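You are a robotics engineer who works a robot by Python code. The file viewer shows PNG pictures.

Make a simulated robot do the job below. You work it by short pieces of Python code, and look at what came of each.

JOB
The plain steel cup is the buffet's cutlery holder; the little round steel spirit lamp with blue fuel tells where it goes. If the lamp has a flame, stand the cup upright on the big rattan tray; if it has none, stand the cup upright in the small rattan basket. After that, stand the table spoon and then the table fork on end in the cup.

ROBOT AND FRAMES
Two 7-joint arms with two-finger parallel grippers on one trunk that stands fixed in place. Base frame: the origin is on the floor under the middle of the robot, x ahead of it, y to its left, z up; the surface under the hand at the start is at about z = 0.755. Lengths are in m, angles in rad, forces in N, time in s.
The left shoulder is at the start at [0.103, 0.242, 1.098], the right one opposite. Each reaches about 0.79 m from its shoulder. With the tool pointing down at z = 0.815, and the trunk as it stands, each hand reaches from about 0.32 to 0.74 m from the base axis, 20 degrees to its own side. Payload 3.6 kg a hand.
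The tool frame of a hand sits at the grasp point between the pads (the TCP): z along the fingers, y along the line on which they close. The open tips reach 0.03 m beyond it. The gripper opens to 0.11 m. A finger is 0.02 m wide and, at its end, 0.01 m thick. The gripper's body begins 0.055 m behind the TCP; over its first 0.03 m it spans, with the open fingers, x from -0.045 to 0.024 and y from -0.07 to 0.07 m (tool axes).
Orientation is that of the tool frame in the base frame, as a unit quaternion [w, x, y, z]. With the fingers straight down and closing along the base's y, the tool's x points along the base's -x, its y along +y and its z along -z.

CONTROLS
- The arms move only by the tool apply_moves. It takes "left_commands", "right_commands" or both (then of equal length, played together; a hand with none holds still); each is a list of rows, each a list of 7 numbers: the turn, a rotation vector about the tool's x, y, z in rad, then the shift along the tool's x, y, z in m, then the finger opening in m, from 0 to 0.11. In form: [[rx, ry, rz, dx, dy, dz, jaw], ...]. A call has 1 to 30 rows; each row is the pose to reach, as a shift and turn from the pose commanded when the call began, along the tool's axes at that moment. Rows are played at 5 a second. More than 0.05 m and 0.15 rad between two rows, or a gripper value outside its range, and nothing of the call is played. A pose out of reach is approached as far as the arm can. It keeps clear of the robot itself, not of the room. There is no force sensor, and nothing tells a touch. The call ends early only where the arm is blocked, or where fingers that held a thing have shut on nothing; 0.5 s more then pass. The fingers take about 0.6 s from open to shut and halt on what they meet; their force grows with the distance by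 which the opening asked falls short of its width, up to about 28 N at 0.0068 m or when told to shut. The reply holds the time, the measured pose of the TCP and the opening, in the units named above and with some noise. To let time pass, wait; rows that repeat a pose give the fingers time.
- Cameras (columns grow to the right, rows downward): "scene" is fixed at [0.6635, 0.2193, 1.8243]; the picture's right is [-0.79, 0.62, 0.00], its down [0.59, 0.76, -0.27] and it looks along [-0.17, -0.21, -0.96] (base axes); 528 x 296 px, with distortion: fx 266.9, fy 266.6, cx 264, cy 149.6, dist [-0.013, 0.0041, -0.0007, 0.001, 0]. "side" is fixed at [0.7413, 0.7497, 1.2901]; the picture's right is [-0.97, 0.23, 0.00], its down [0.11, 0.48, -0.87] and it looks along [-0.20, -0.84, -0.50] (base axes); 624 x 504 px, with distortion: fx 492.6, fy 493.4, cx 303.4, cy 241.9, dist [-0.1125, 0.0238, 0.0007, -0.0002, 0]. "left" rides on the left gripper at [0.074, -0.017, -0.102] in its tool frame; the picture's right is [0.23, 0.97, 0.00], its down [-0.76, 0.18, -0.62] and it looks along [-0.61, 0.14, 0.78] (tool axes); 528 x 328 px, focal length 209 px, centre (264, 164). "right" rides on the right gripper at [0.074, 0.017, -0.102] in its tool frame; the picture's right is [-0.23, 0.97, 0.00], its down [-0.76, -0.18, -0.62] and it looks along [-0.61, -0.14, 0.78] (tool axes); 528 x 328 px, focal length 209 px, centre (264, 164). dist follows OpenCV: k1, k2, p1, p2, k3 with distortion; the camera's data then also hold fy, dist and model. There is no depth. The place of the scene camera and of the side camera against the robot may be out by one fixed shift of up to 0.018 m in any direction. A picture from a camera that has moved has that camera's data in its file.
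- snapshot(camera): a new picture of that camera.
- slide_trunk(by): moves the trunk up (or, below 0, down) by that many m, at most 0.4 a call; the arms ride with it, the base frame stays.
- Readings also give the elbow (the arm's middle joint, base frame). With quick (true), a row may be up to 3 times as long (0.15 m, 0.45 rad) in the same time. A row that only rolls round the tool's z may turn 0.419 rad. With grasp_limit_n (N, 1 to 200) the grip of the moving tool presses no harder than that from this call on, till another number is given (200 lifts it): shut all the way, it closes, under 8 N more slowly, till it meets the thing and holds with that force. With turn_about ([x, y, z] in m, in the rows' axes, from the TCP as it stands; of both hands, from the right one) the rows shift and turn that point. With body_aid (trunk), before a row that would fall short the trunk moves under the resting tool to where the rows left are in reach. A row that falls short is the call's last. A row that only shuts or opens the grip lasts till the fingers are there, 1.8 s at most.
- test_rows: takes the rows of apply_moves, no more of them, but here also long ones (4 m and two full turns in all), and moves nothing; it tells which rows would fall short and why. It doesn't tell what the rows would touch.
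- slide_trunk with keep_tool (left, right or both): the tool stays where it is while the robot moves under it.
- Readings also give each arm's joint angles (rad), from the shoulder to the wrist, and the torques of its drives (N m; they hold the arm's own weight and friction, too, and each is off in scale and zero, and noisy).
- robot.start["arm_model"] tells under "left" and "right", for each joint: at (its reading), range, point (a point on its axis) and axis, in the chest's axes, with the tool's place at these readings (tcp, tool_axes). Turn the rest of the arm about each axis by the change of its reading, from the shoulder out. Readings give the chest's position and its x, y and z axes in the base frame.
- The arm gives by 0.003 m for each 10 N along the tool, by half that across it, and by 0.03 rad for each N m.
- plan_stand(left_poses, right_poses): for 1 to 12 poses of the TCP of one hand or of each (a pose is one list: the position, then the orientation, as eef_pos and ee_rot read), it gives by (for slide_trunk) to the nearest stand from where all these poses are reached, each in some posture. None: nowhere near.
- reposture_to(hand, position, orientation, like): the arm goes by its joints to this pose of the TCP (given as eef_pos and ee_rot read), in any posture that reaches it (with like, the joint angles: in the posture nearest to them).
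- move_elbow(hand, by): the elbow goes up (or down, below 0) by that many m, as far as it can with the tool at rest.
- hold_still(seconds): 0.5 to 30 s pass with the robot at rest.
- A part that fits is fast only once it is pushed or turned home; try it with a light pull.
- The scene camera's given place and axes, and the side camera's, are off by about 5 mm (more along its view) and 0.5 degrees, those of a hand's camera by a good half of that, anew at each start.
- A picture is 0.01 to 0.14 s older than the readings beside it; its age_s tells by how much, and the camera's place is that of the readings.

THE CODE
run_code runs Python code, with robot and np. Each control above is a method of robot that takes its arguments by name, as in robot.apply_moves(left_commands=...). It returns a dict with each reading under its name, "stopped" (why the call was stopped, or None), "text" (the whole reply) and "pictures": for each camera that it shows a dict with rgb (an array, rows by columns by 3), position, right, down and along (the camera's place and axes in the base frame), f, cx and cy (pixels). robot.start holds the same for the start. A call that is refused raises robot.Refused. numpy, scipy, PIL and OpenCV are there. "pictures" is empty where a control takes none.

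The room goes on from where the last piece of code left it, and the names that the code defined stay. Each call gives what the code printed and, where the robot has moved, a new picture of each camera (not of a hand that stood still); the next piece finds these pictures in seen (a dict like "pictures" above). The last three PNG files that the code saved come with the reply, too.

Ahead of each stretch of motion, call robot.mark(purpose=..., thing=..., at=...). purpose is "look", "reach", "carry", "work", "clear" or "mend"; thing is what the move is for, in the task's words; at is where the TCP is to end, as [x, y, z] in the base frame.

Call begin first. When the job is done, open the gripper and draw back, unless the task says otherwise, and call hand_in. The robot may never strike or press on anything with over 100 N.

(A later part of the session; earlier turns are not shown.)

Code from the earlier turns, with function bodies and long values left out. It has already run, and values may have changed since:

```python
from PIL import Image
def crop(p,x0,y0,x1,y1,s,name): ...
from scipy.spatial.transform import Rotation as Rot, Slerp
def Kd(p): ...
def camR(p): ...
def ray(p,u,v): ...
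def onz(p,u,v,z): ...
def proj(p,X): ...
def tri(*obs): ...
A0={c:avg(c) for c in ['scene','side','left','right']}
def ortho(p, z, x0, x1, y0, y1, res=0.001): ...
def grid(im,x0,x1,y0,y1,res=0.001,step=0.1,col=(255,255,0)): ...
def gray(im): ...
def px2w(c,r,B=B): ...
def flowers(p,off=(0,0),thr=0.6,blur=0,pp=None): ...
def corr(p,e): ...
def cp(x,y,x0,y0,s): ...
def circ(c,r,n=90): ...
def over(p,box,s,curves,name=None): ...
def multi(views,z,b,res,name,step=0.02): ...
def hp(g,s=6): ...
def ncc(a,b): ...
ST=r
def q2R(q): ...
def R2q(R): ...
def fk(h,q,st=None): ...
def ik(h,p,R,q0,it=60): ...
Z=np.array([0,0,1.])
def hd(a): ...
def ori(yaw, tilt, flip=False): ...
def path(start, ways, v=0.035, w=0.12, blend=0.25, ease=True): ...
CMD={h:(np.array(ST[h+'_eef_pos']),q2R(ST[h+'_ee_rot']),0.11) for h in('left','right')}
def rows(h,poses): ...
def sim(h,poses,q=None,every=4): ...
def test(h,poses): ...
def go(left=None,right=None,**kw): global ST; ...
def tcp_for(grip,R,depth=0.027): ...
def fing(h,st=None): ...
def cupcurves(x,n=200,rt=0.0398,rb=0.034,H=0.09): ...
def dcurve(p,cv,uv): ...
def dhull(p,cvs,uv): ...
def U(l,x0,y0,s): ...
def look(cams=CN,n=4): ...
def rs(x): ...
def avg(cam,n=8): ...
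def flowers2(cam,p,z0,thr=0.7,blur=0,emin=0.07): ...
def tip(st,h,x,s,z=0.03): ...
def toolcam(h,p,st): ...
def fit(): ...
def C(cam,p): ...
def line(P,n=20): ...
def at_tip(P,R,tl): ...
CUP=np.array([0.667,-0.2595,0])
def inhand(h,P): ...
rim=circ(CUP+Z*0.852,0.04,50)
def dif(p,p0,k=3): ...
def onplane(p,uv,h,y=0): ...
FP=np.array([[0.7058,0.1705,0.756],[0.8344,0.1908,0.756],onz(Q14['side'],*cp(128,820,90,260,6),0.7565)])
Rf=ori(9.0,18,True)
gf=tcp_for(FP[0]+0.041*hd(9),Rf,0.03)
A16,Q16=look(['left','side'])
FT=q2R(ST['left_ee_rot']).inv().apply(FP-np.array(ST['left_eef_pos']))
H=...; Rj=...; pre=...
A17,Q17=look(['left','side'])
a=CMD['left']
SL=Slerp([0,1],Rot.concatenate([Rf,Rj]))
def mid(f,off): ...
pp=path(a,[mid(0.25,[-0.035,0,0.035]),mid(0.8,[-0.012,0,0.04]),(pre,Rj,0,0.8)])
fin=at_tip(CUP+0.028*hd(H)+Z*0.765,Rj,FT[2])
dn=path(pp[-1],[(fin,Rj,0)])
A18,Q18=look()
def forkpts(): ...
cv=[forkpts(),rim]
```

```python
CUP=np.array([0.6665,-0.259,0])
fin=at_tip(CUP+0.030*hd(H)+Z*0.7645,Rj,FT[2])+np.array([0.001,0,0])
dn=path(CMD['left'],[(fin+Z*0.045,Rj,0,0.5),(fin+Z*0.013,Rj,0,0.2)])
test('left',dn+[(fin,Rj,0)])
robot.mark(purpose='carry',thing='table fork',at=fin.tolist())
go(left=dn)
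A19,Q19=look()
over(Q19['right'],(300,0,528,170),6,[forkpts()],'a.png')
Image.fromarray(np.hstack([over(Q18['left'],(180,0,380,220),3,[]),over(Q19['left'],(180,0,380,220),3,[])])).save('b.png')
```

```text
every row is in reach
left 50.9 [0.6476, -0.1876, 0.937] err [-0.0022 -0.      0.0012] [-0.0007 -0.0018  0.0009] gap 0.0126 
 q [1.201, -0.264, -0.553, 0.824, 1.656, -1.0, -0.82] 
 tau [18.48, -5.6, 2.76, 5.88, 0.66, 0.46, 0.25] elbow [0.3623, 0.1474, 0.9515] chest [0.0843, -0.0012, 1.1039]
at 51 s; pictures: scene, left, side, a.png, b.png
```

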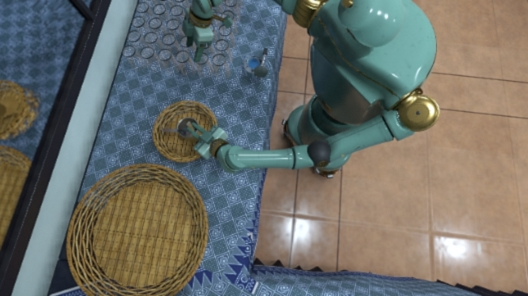

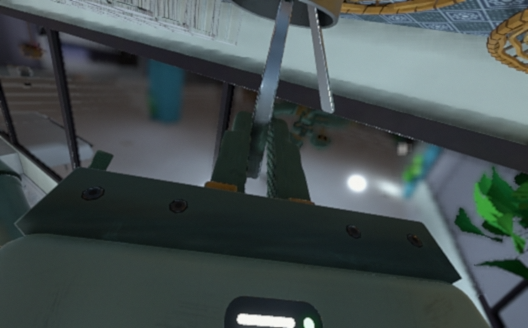

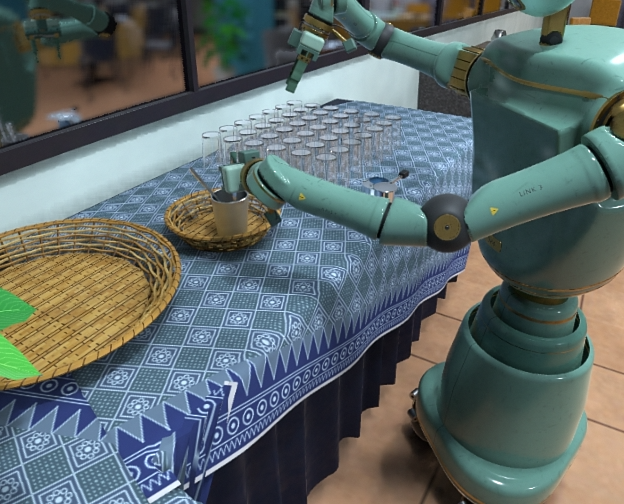

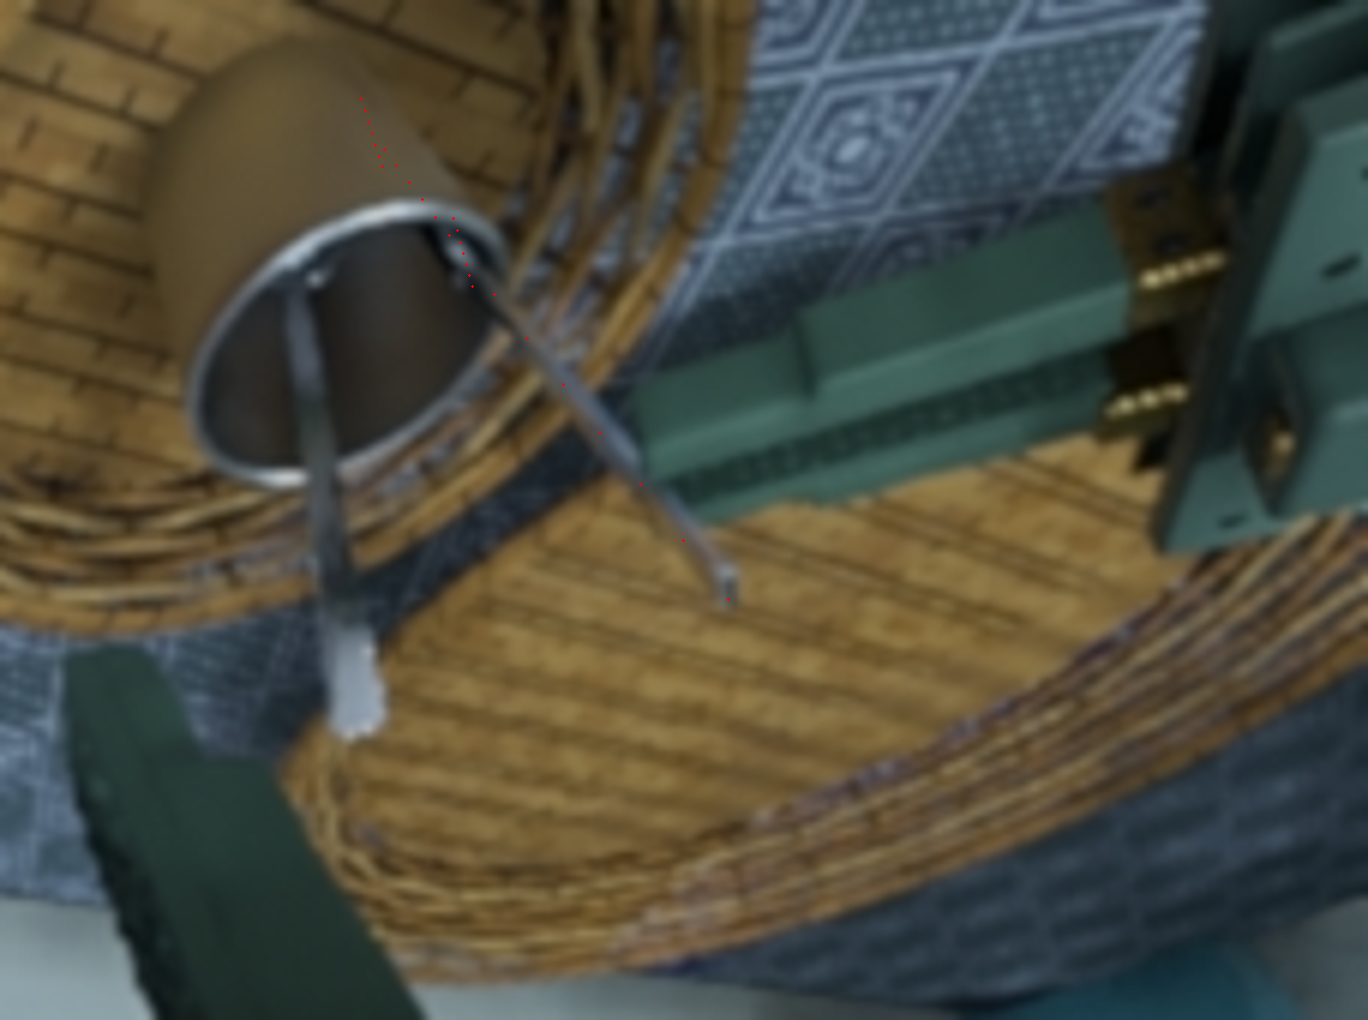

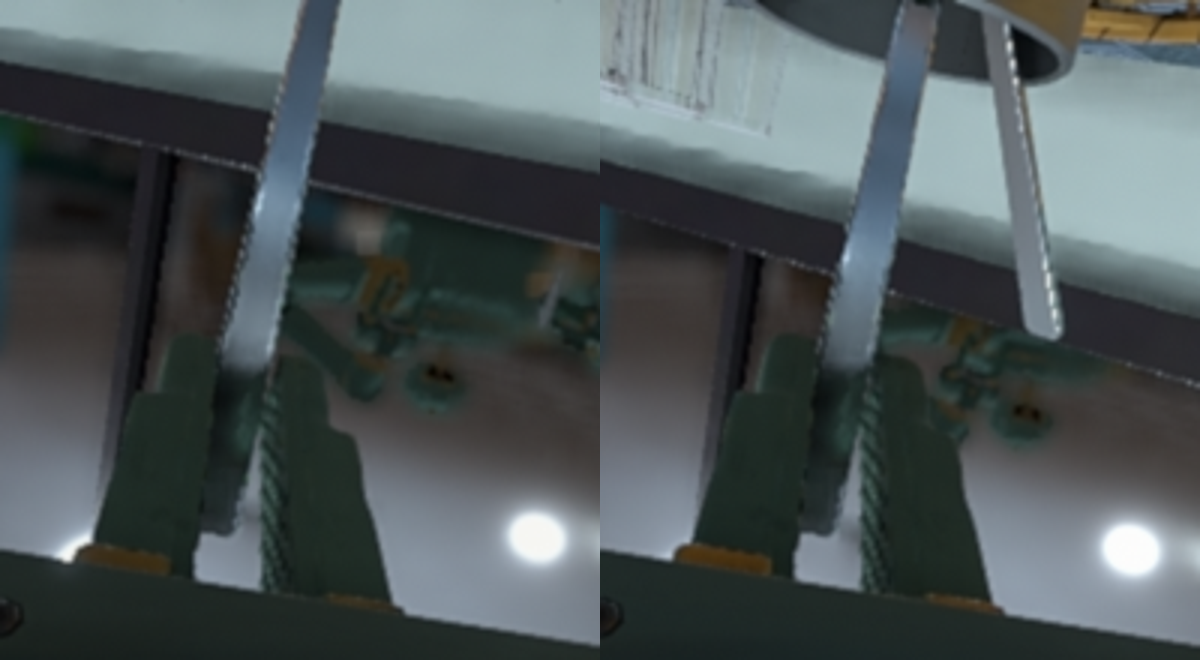

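```python
fin=fin-0.001*hd(H)
go(left=path(CMD['left'],[(fin,Rj,0,0.14)]))
A20,Q20=look()
over(Q20['right'],(300,0,528,170),6,[forkpts()],'a.png')
Image.fromarray(np.hstack([over(Q19['left'],(180,0,380,220),3,[]),over(Q20['left'],(180,0,380,220),3,[])])).save('b.png')
print(inhand('left',FT[2]))
```

```text
left 52.2 [0.6476, -0.1894, 0.9244] err [-0.0024 -0.0008  0.0016] [-0.0036 -0.0035  0.0037] gap 0.0126 
 q [1.192, -0.276, -0.538, 0.782, 1.67, -0.991, -0.878] 
 tau [16.26, -5.92, 2.0, 4.27, 0.27, 0.09, 0.19] elbow [0.3594, 0.1425, 0.9501] chest [0.0839, -0.001, 1.104]
[ 0.6593 -0.2321  0.7663]
at 52 s; pictures: scene, left, side, a.png, b.png
```

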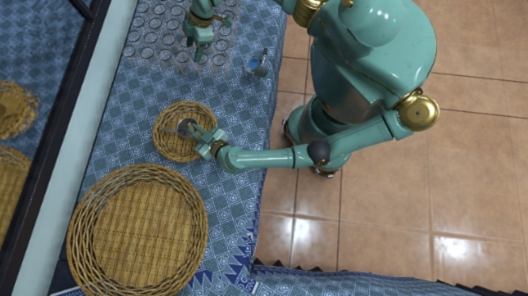

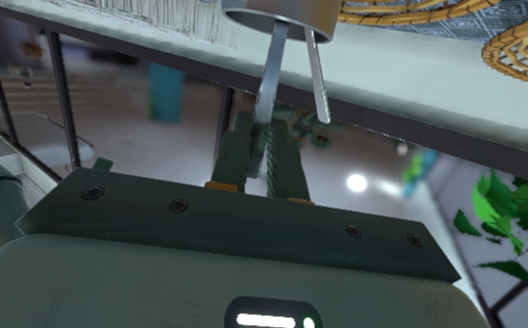

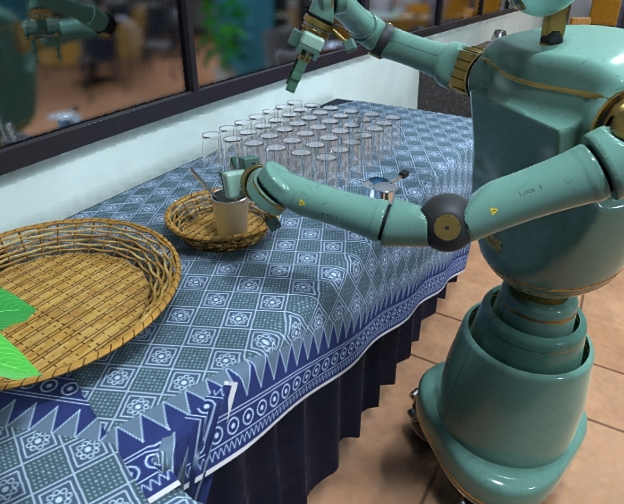

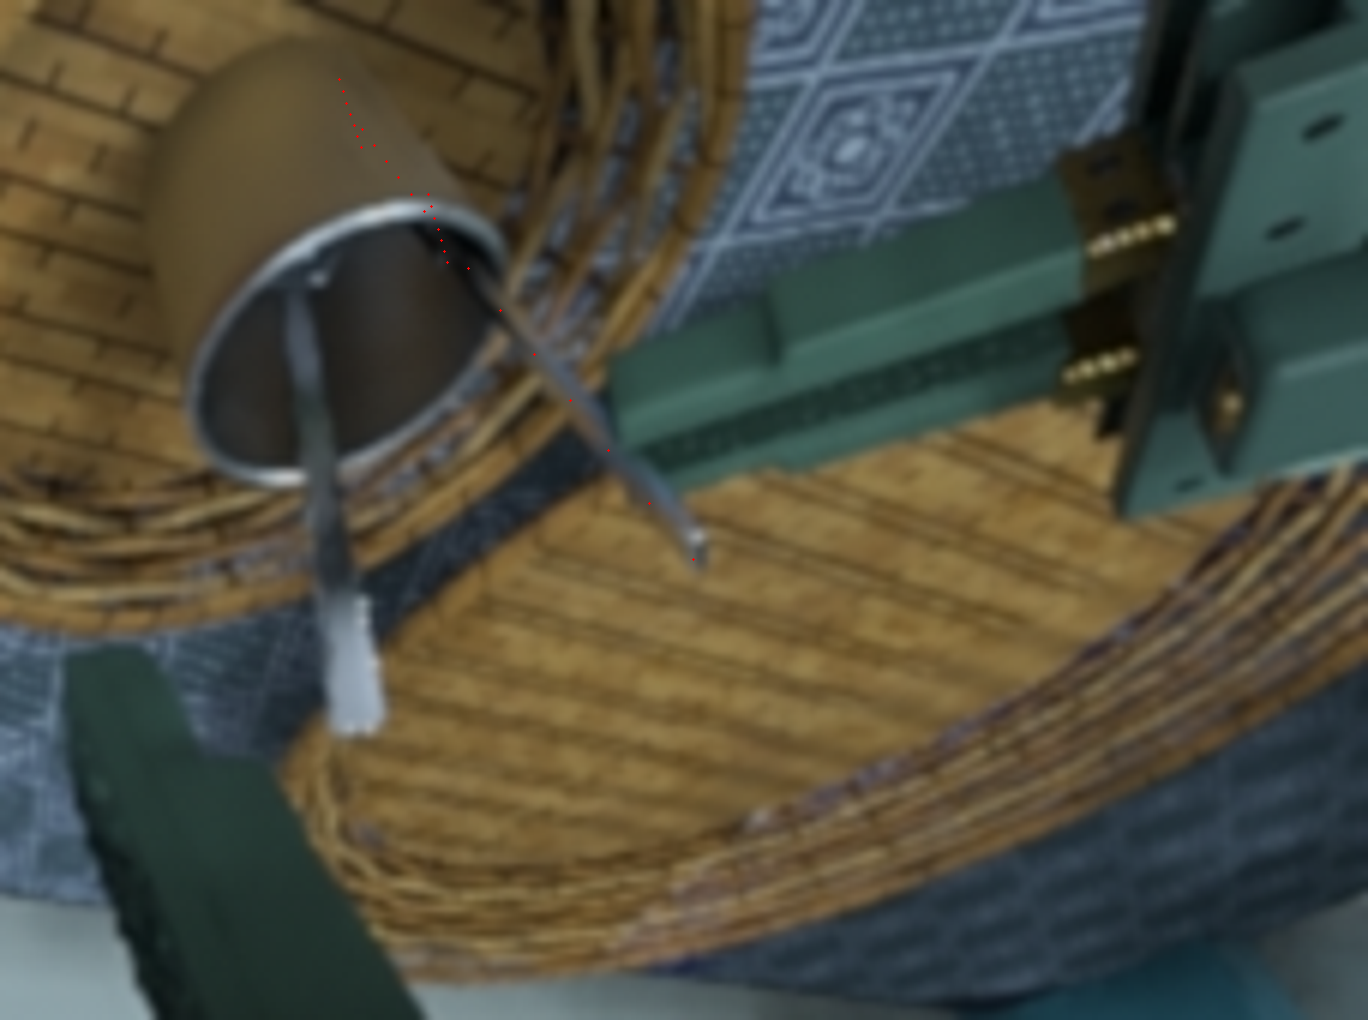

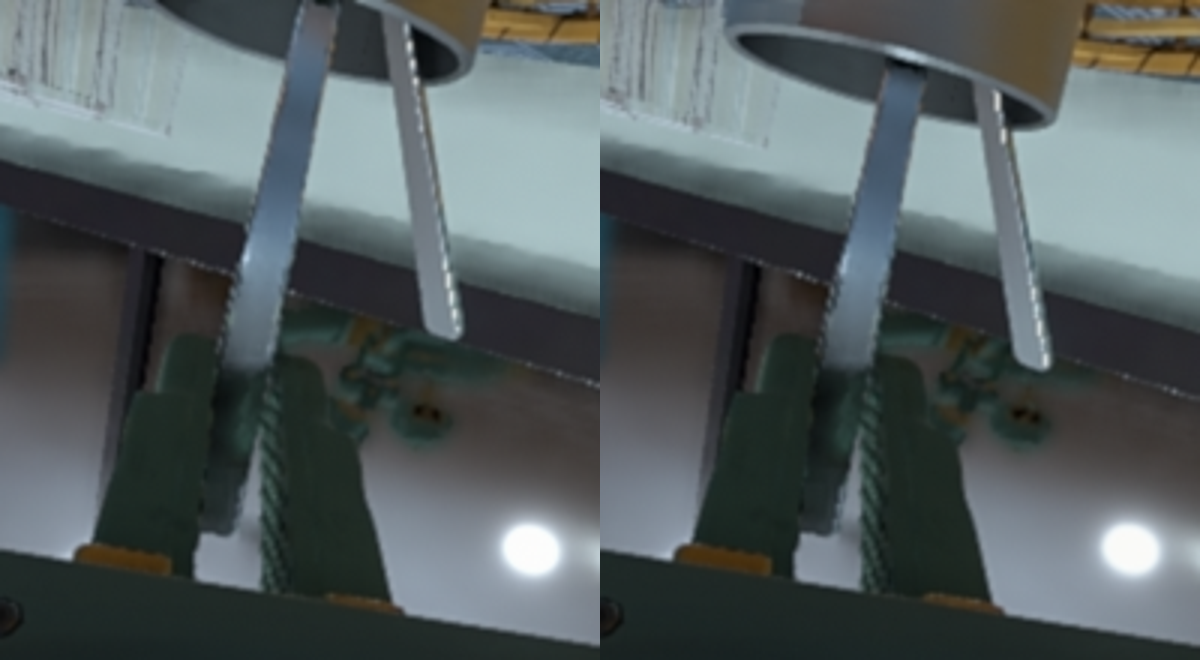

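```python
endp=np.array([0.58,0.0,1.02]);Re=ori(-60,55)
pp=path((fin,Rj,0.045),[(fin-0.075*Rj.apply(Z)+Z*0.01,Rj,0.06,0.5),(endp,Re,0.09,0.9)])
test('left',pp)
robot.mark(purpose='clear',thing='table fork',at=endp.tolist())
go(left=[(fin,Rj,0.02),(fin,Rj,0.032),(fin,Rj,0.045)]+pp)
A21,Q21=look()
ST=robot.hold_still(seconds=2)
A22,Q22=look()
Image.fromarray(np.hstack([over(Q21['right'],(300,0,440,140),5,[]),over(Q22['right'],(300,0,440,140),5,[])])).save('a.png')
Image.fromarray(np.hstack([over(Q22['side'],(160,130,300,260),6,[]),over(Q22['scene'],(150,97,220,162),12,[])])).save('b.png')
Image.fromarray(np.hstack([over(A0['scene'],(50,0,300,296),3,[]),over(A22['scene'],(50,0,300,296),3,[])])).save('c.png')
```

```text
every row is in reach
left 56.1 [0.5789, 0.0008, 1.0214] err [-0.0011  0.0008  0.0014] [ 0.0004 -0.0017 -0.0034] gap 0.0887 
 q [1.251, 0.344, -0.724, 1.827, 1.525, -1.534, 0.476] 
 tau [17.06, -2.42, 5.83, 1.84, -0.04, 0.41, 0.29] elbow [0.368, 0.3315, 0.9568] chest [0.0842, -0.001, 1.1039]
at 58 s; pictures: scene, left, side, a.png, b.png, c.png
```

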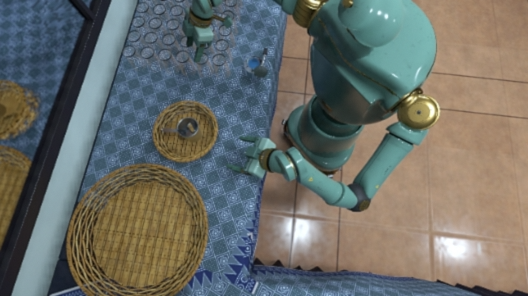

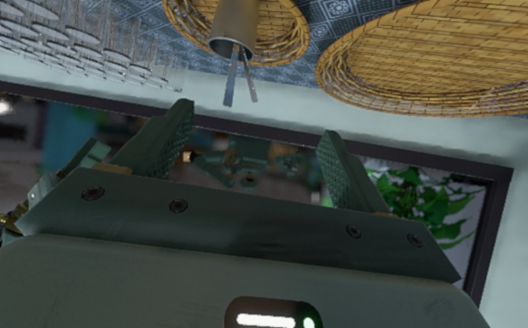

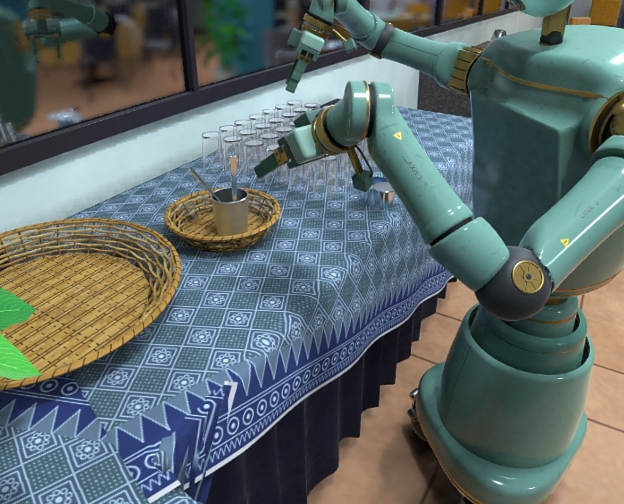

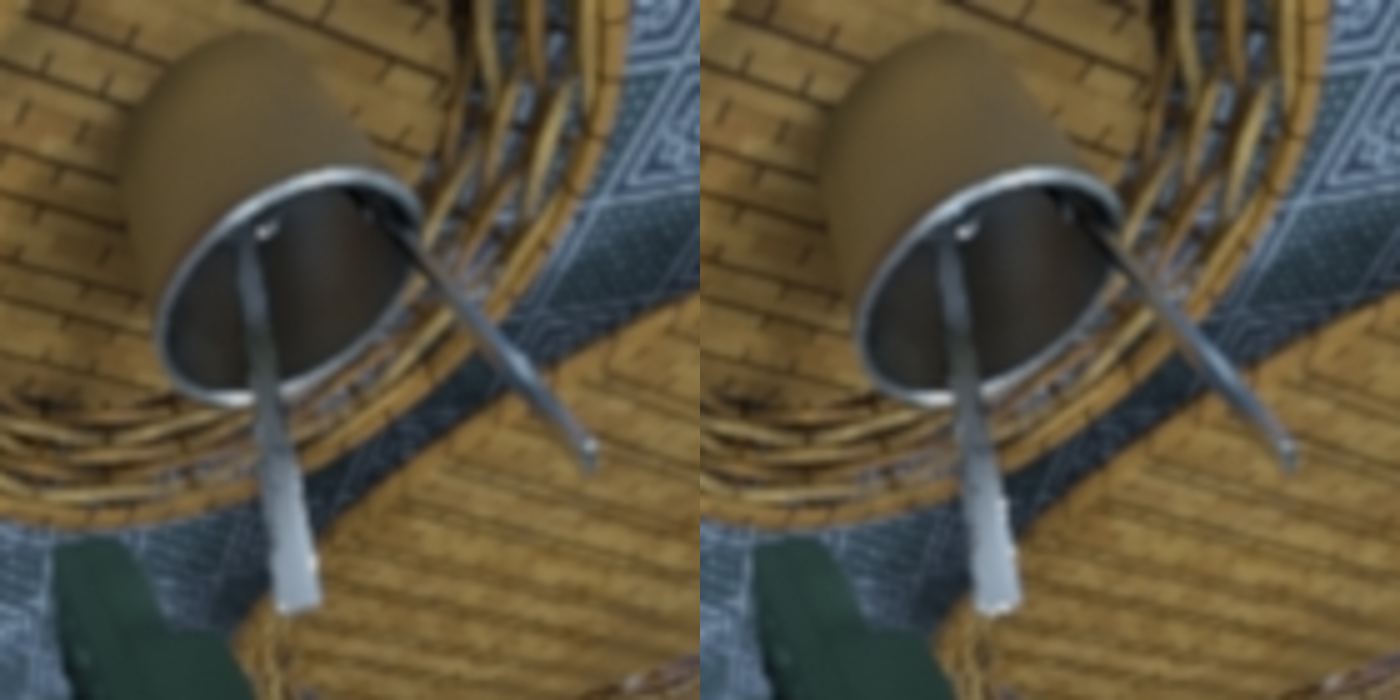

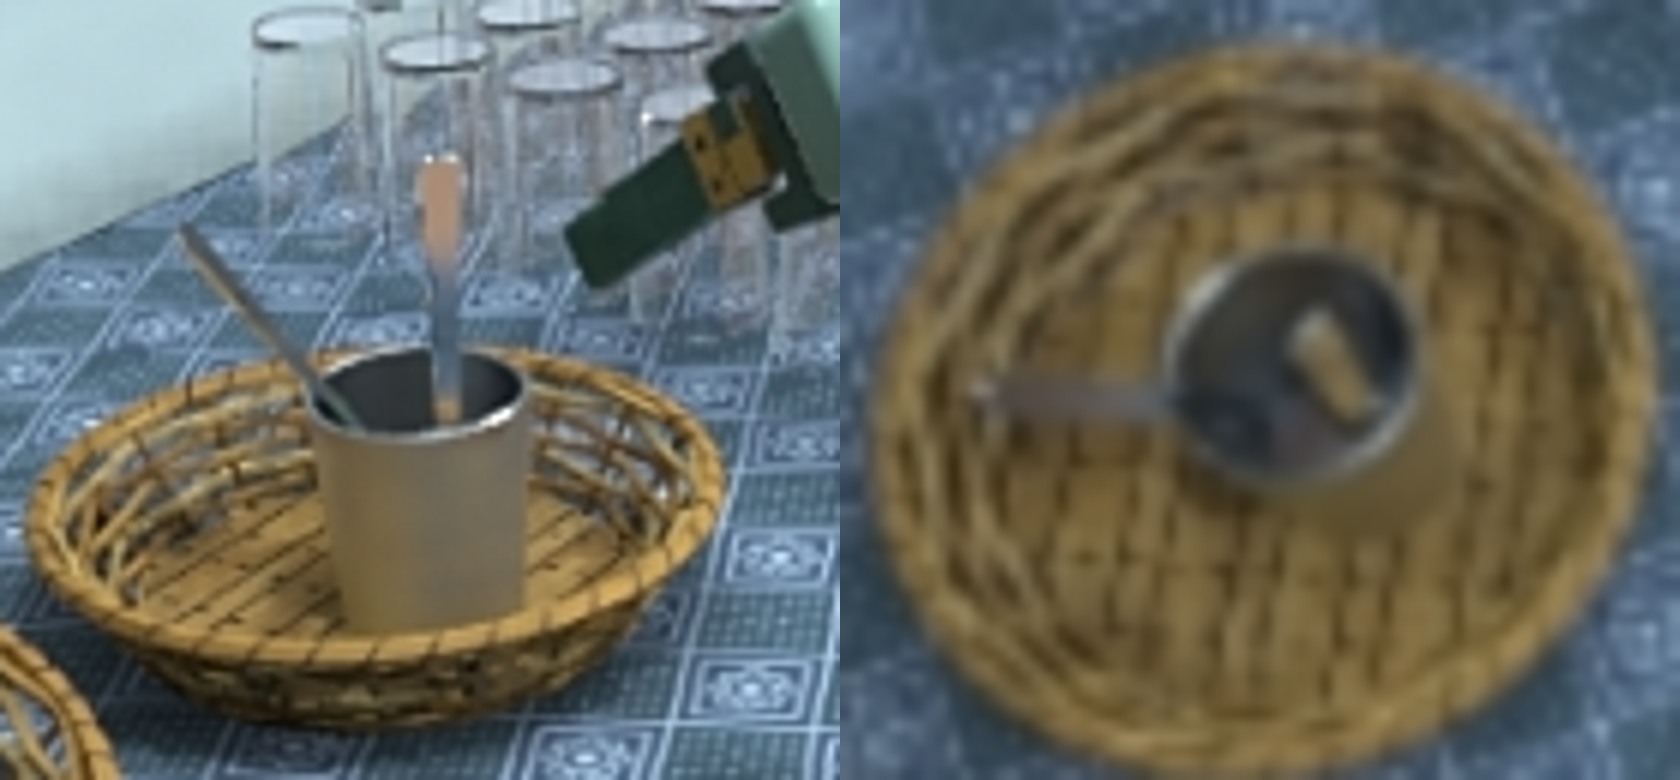

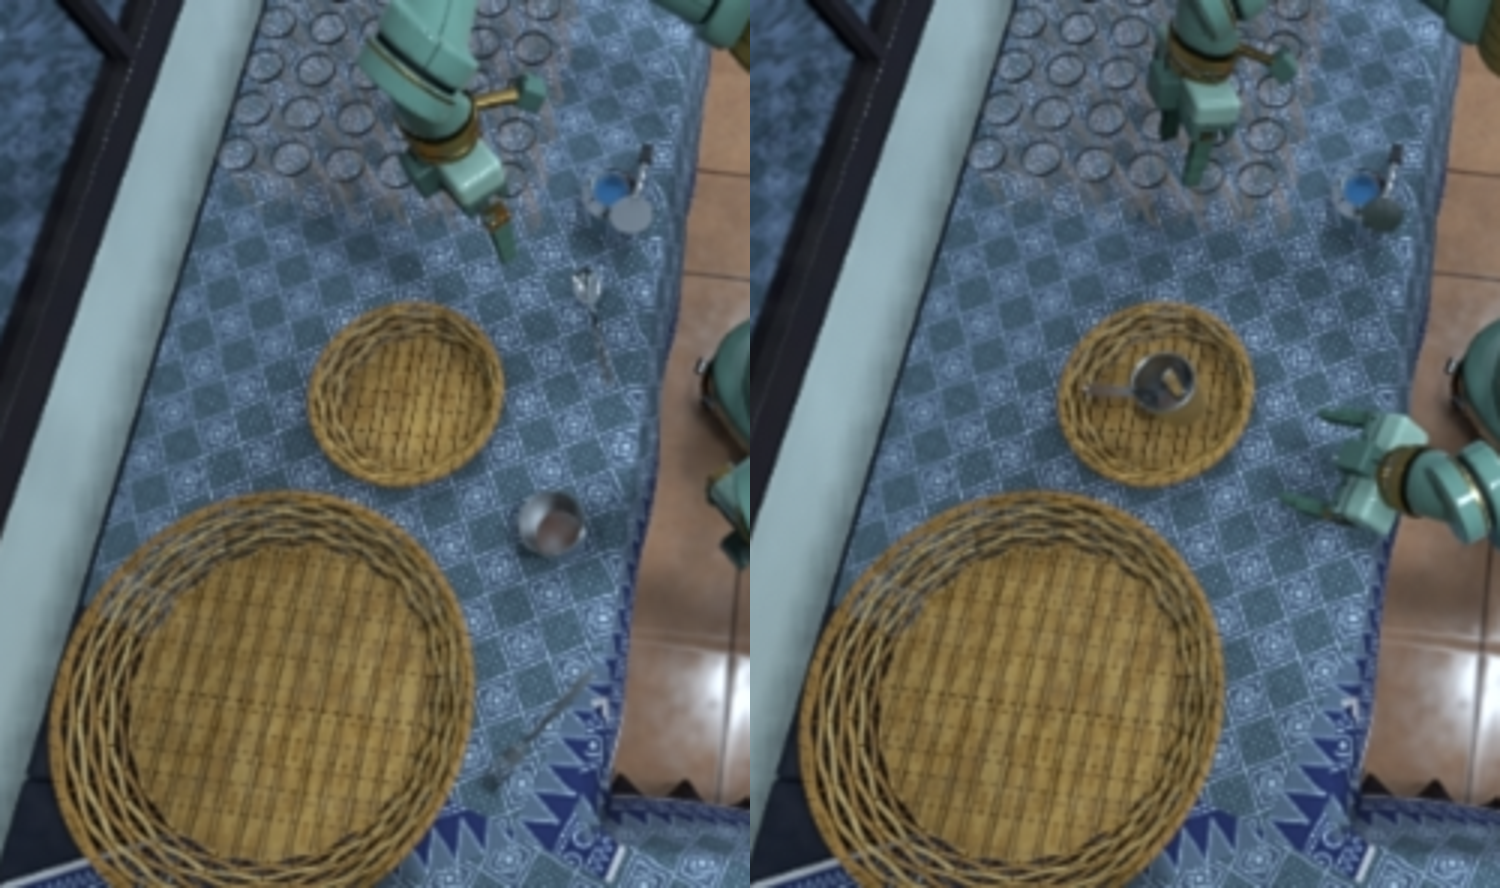

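Request:
hand_in()

```text
Handed in.
```

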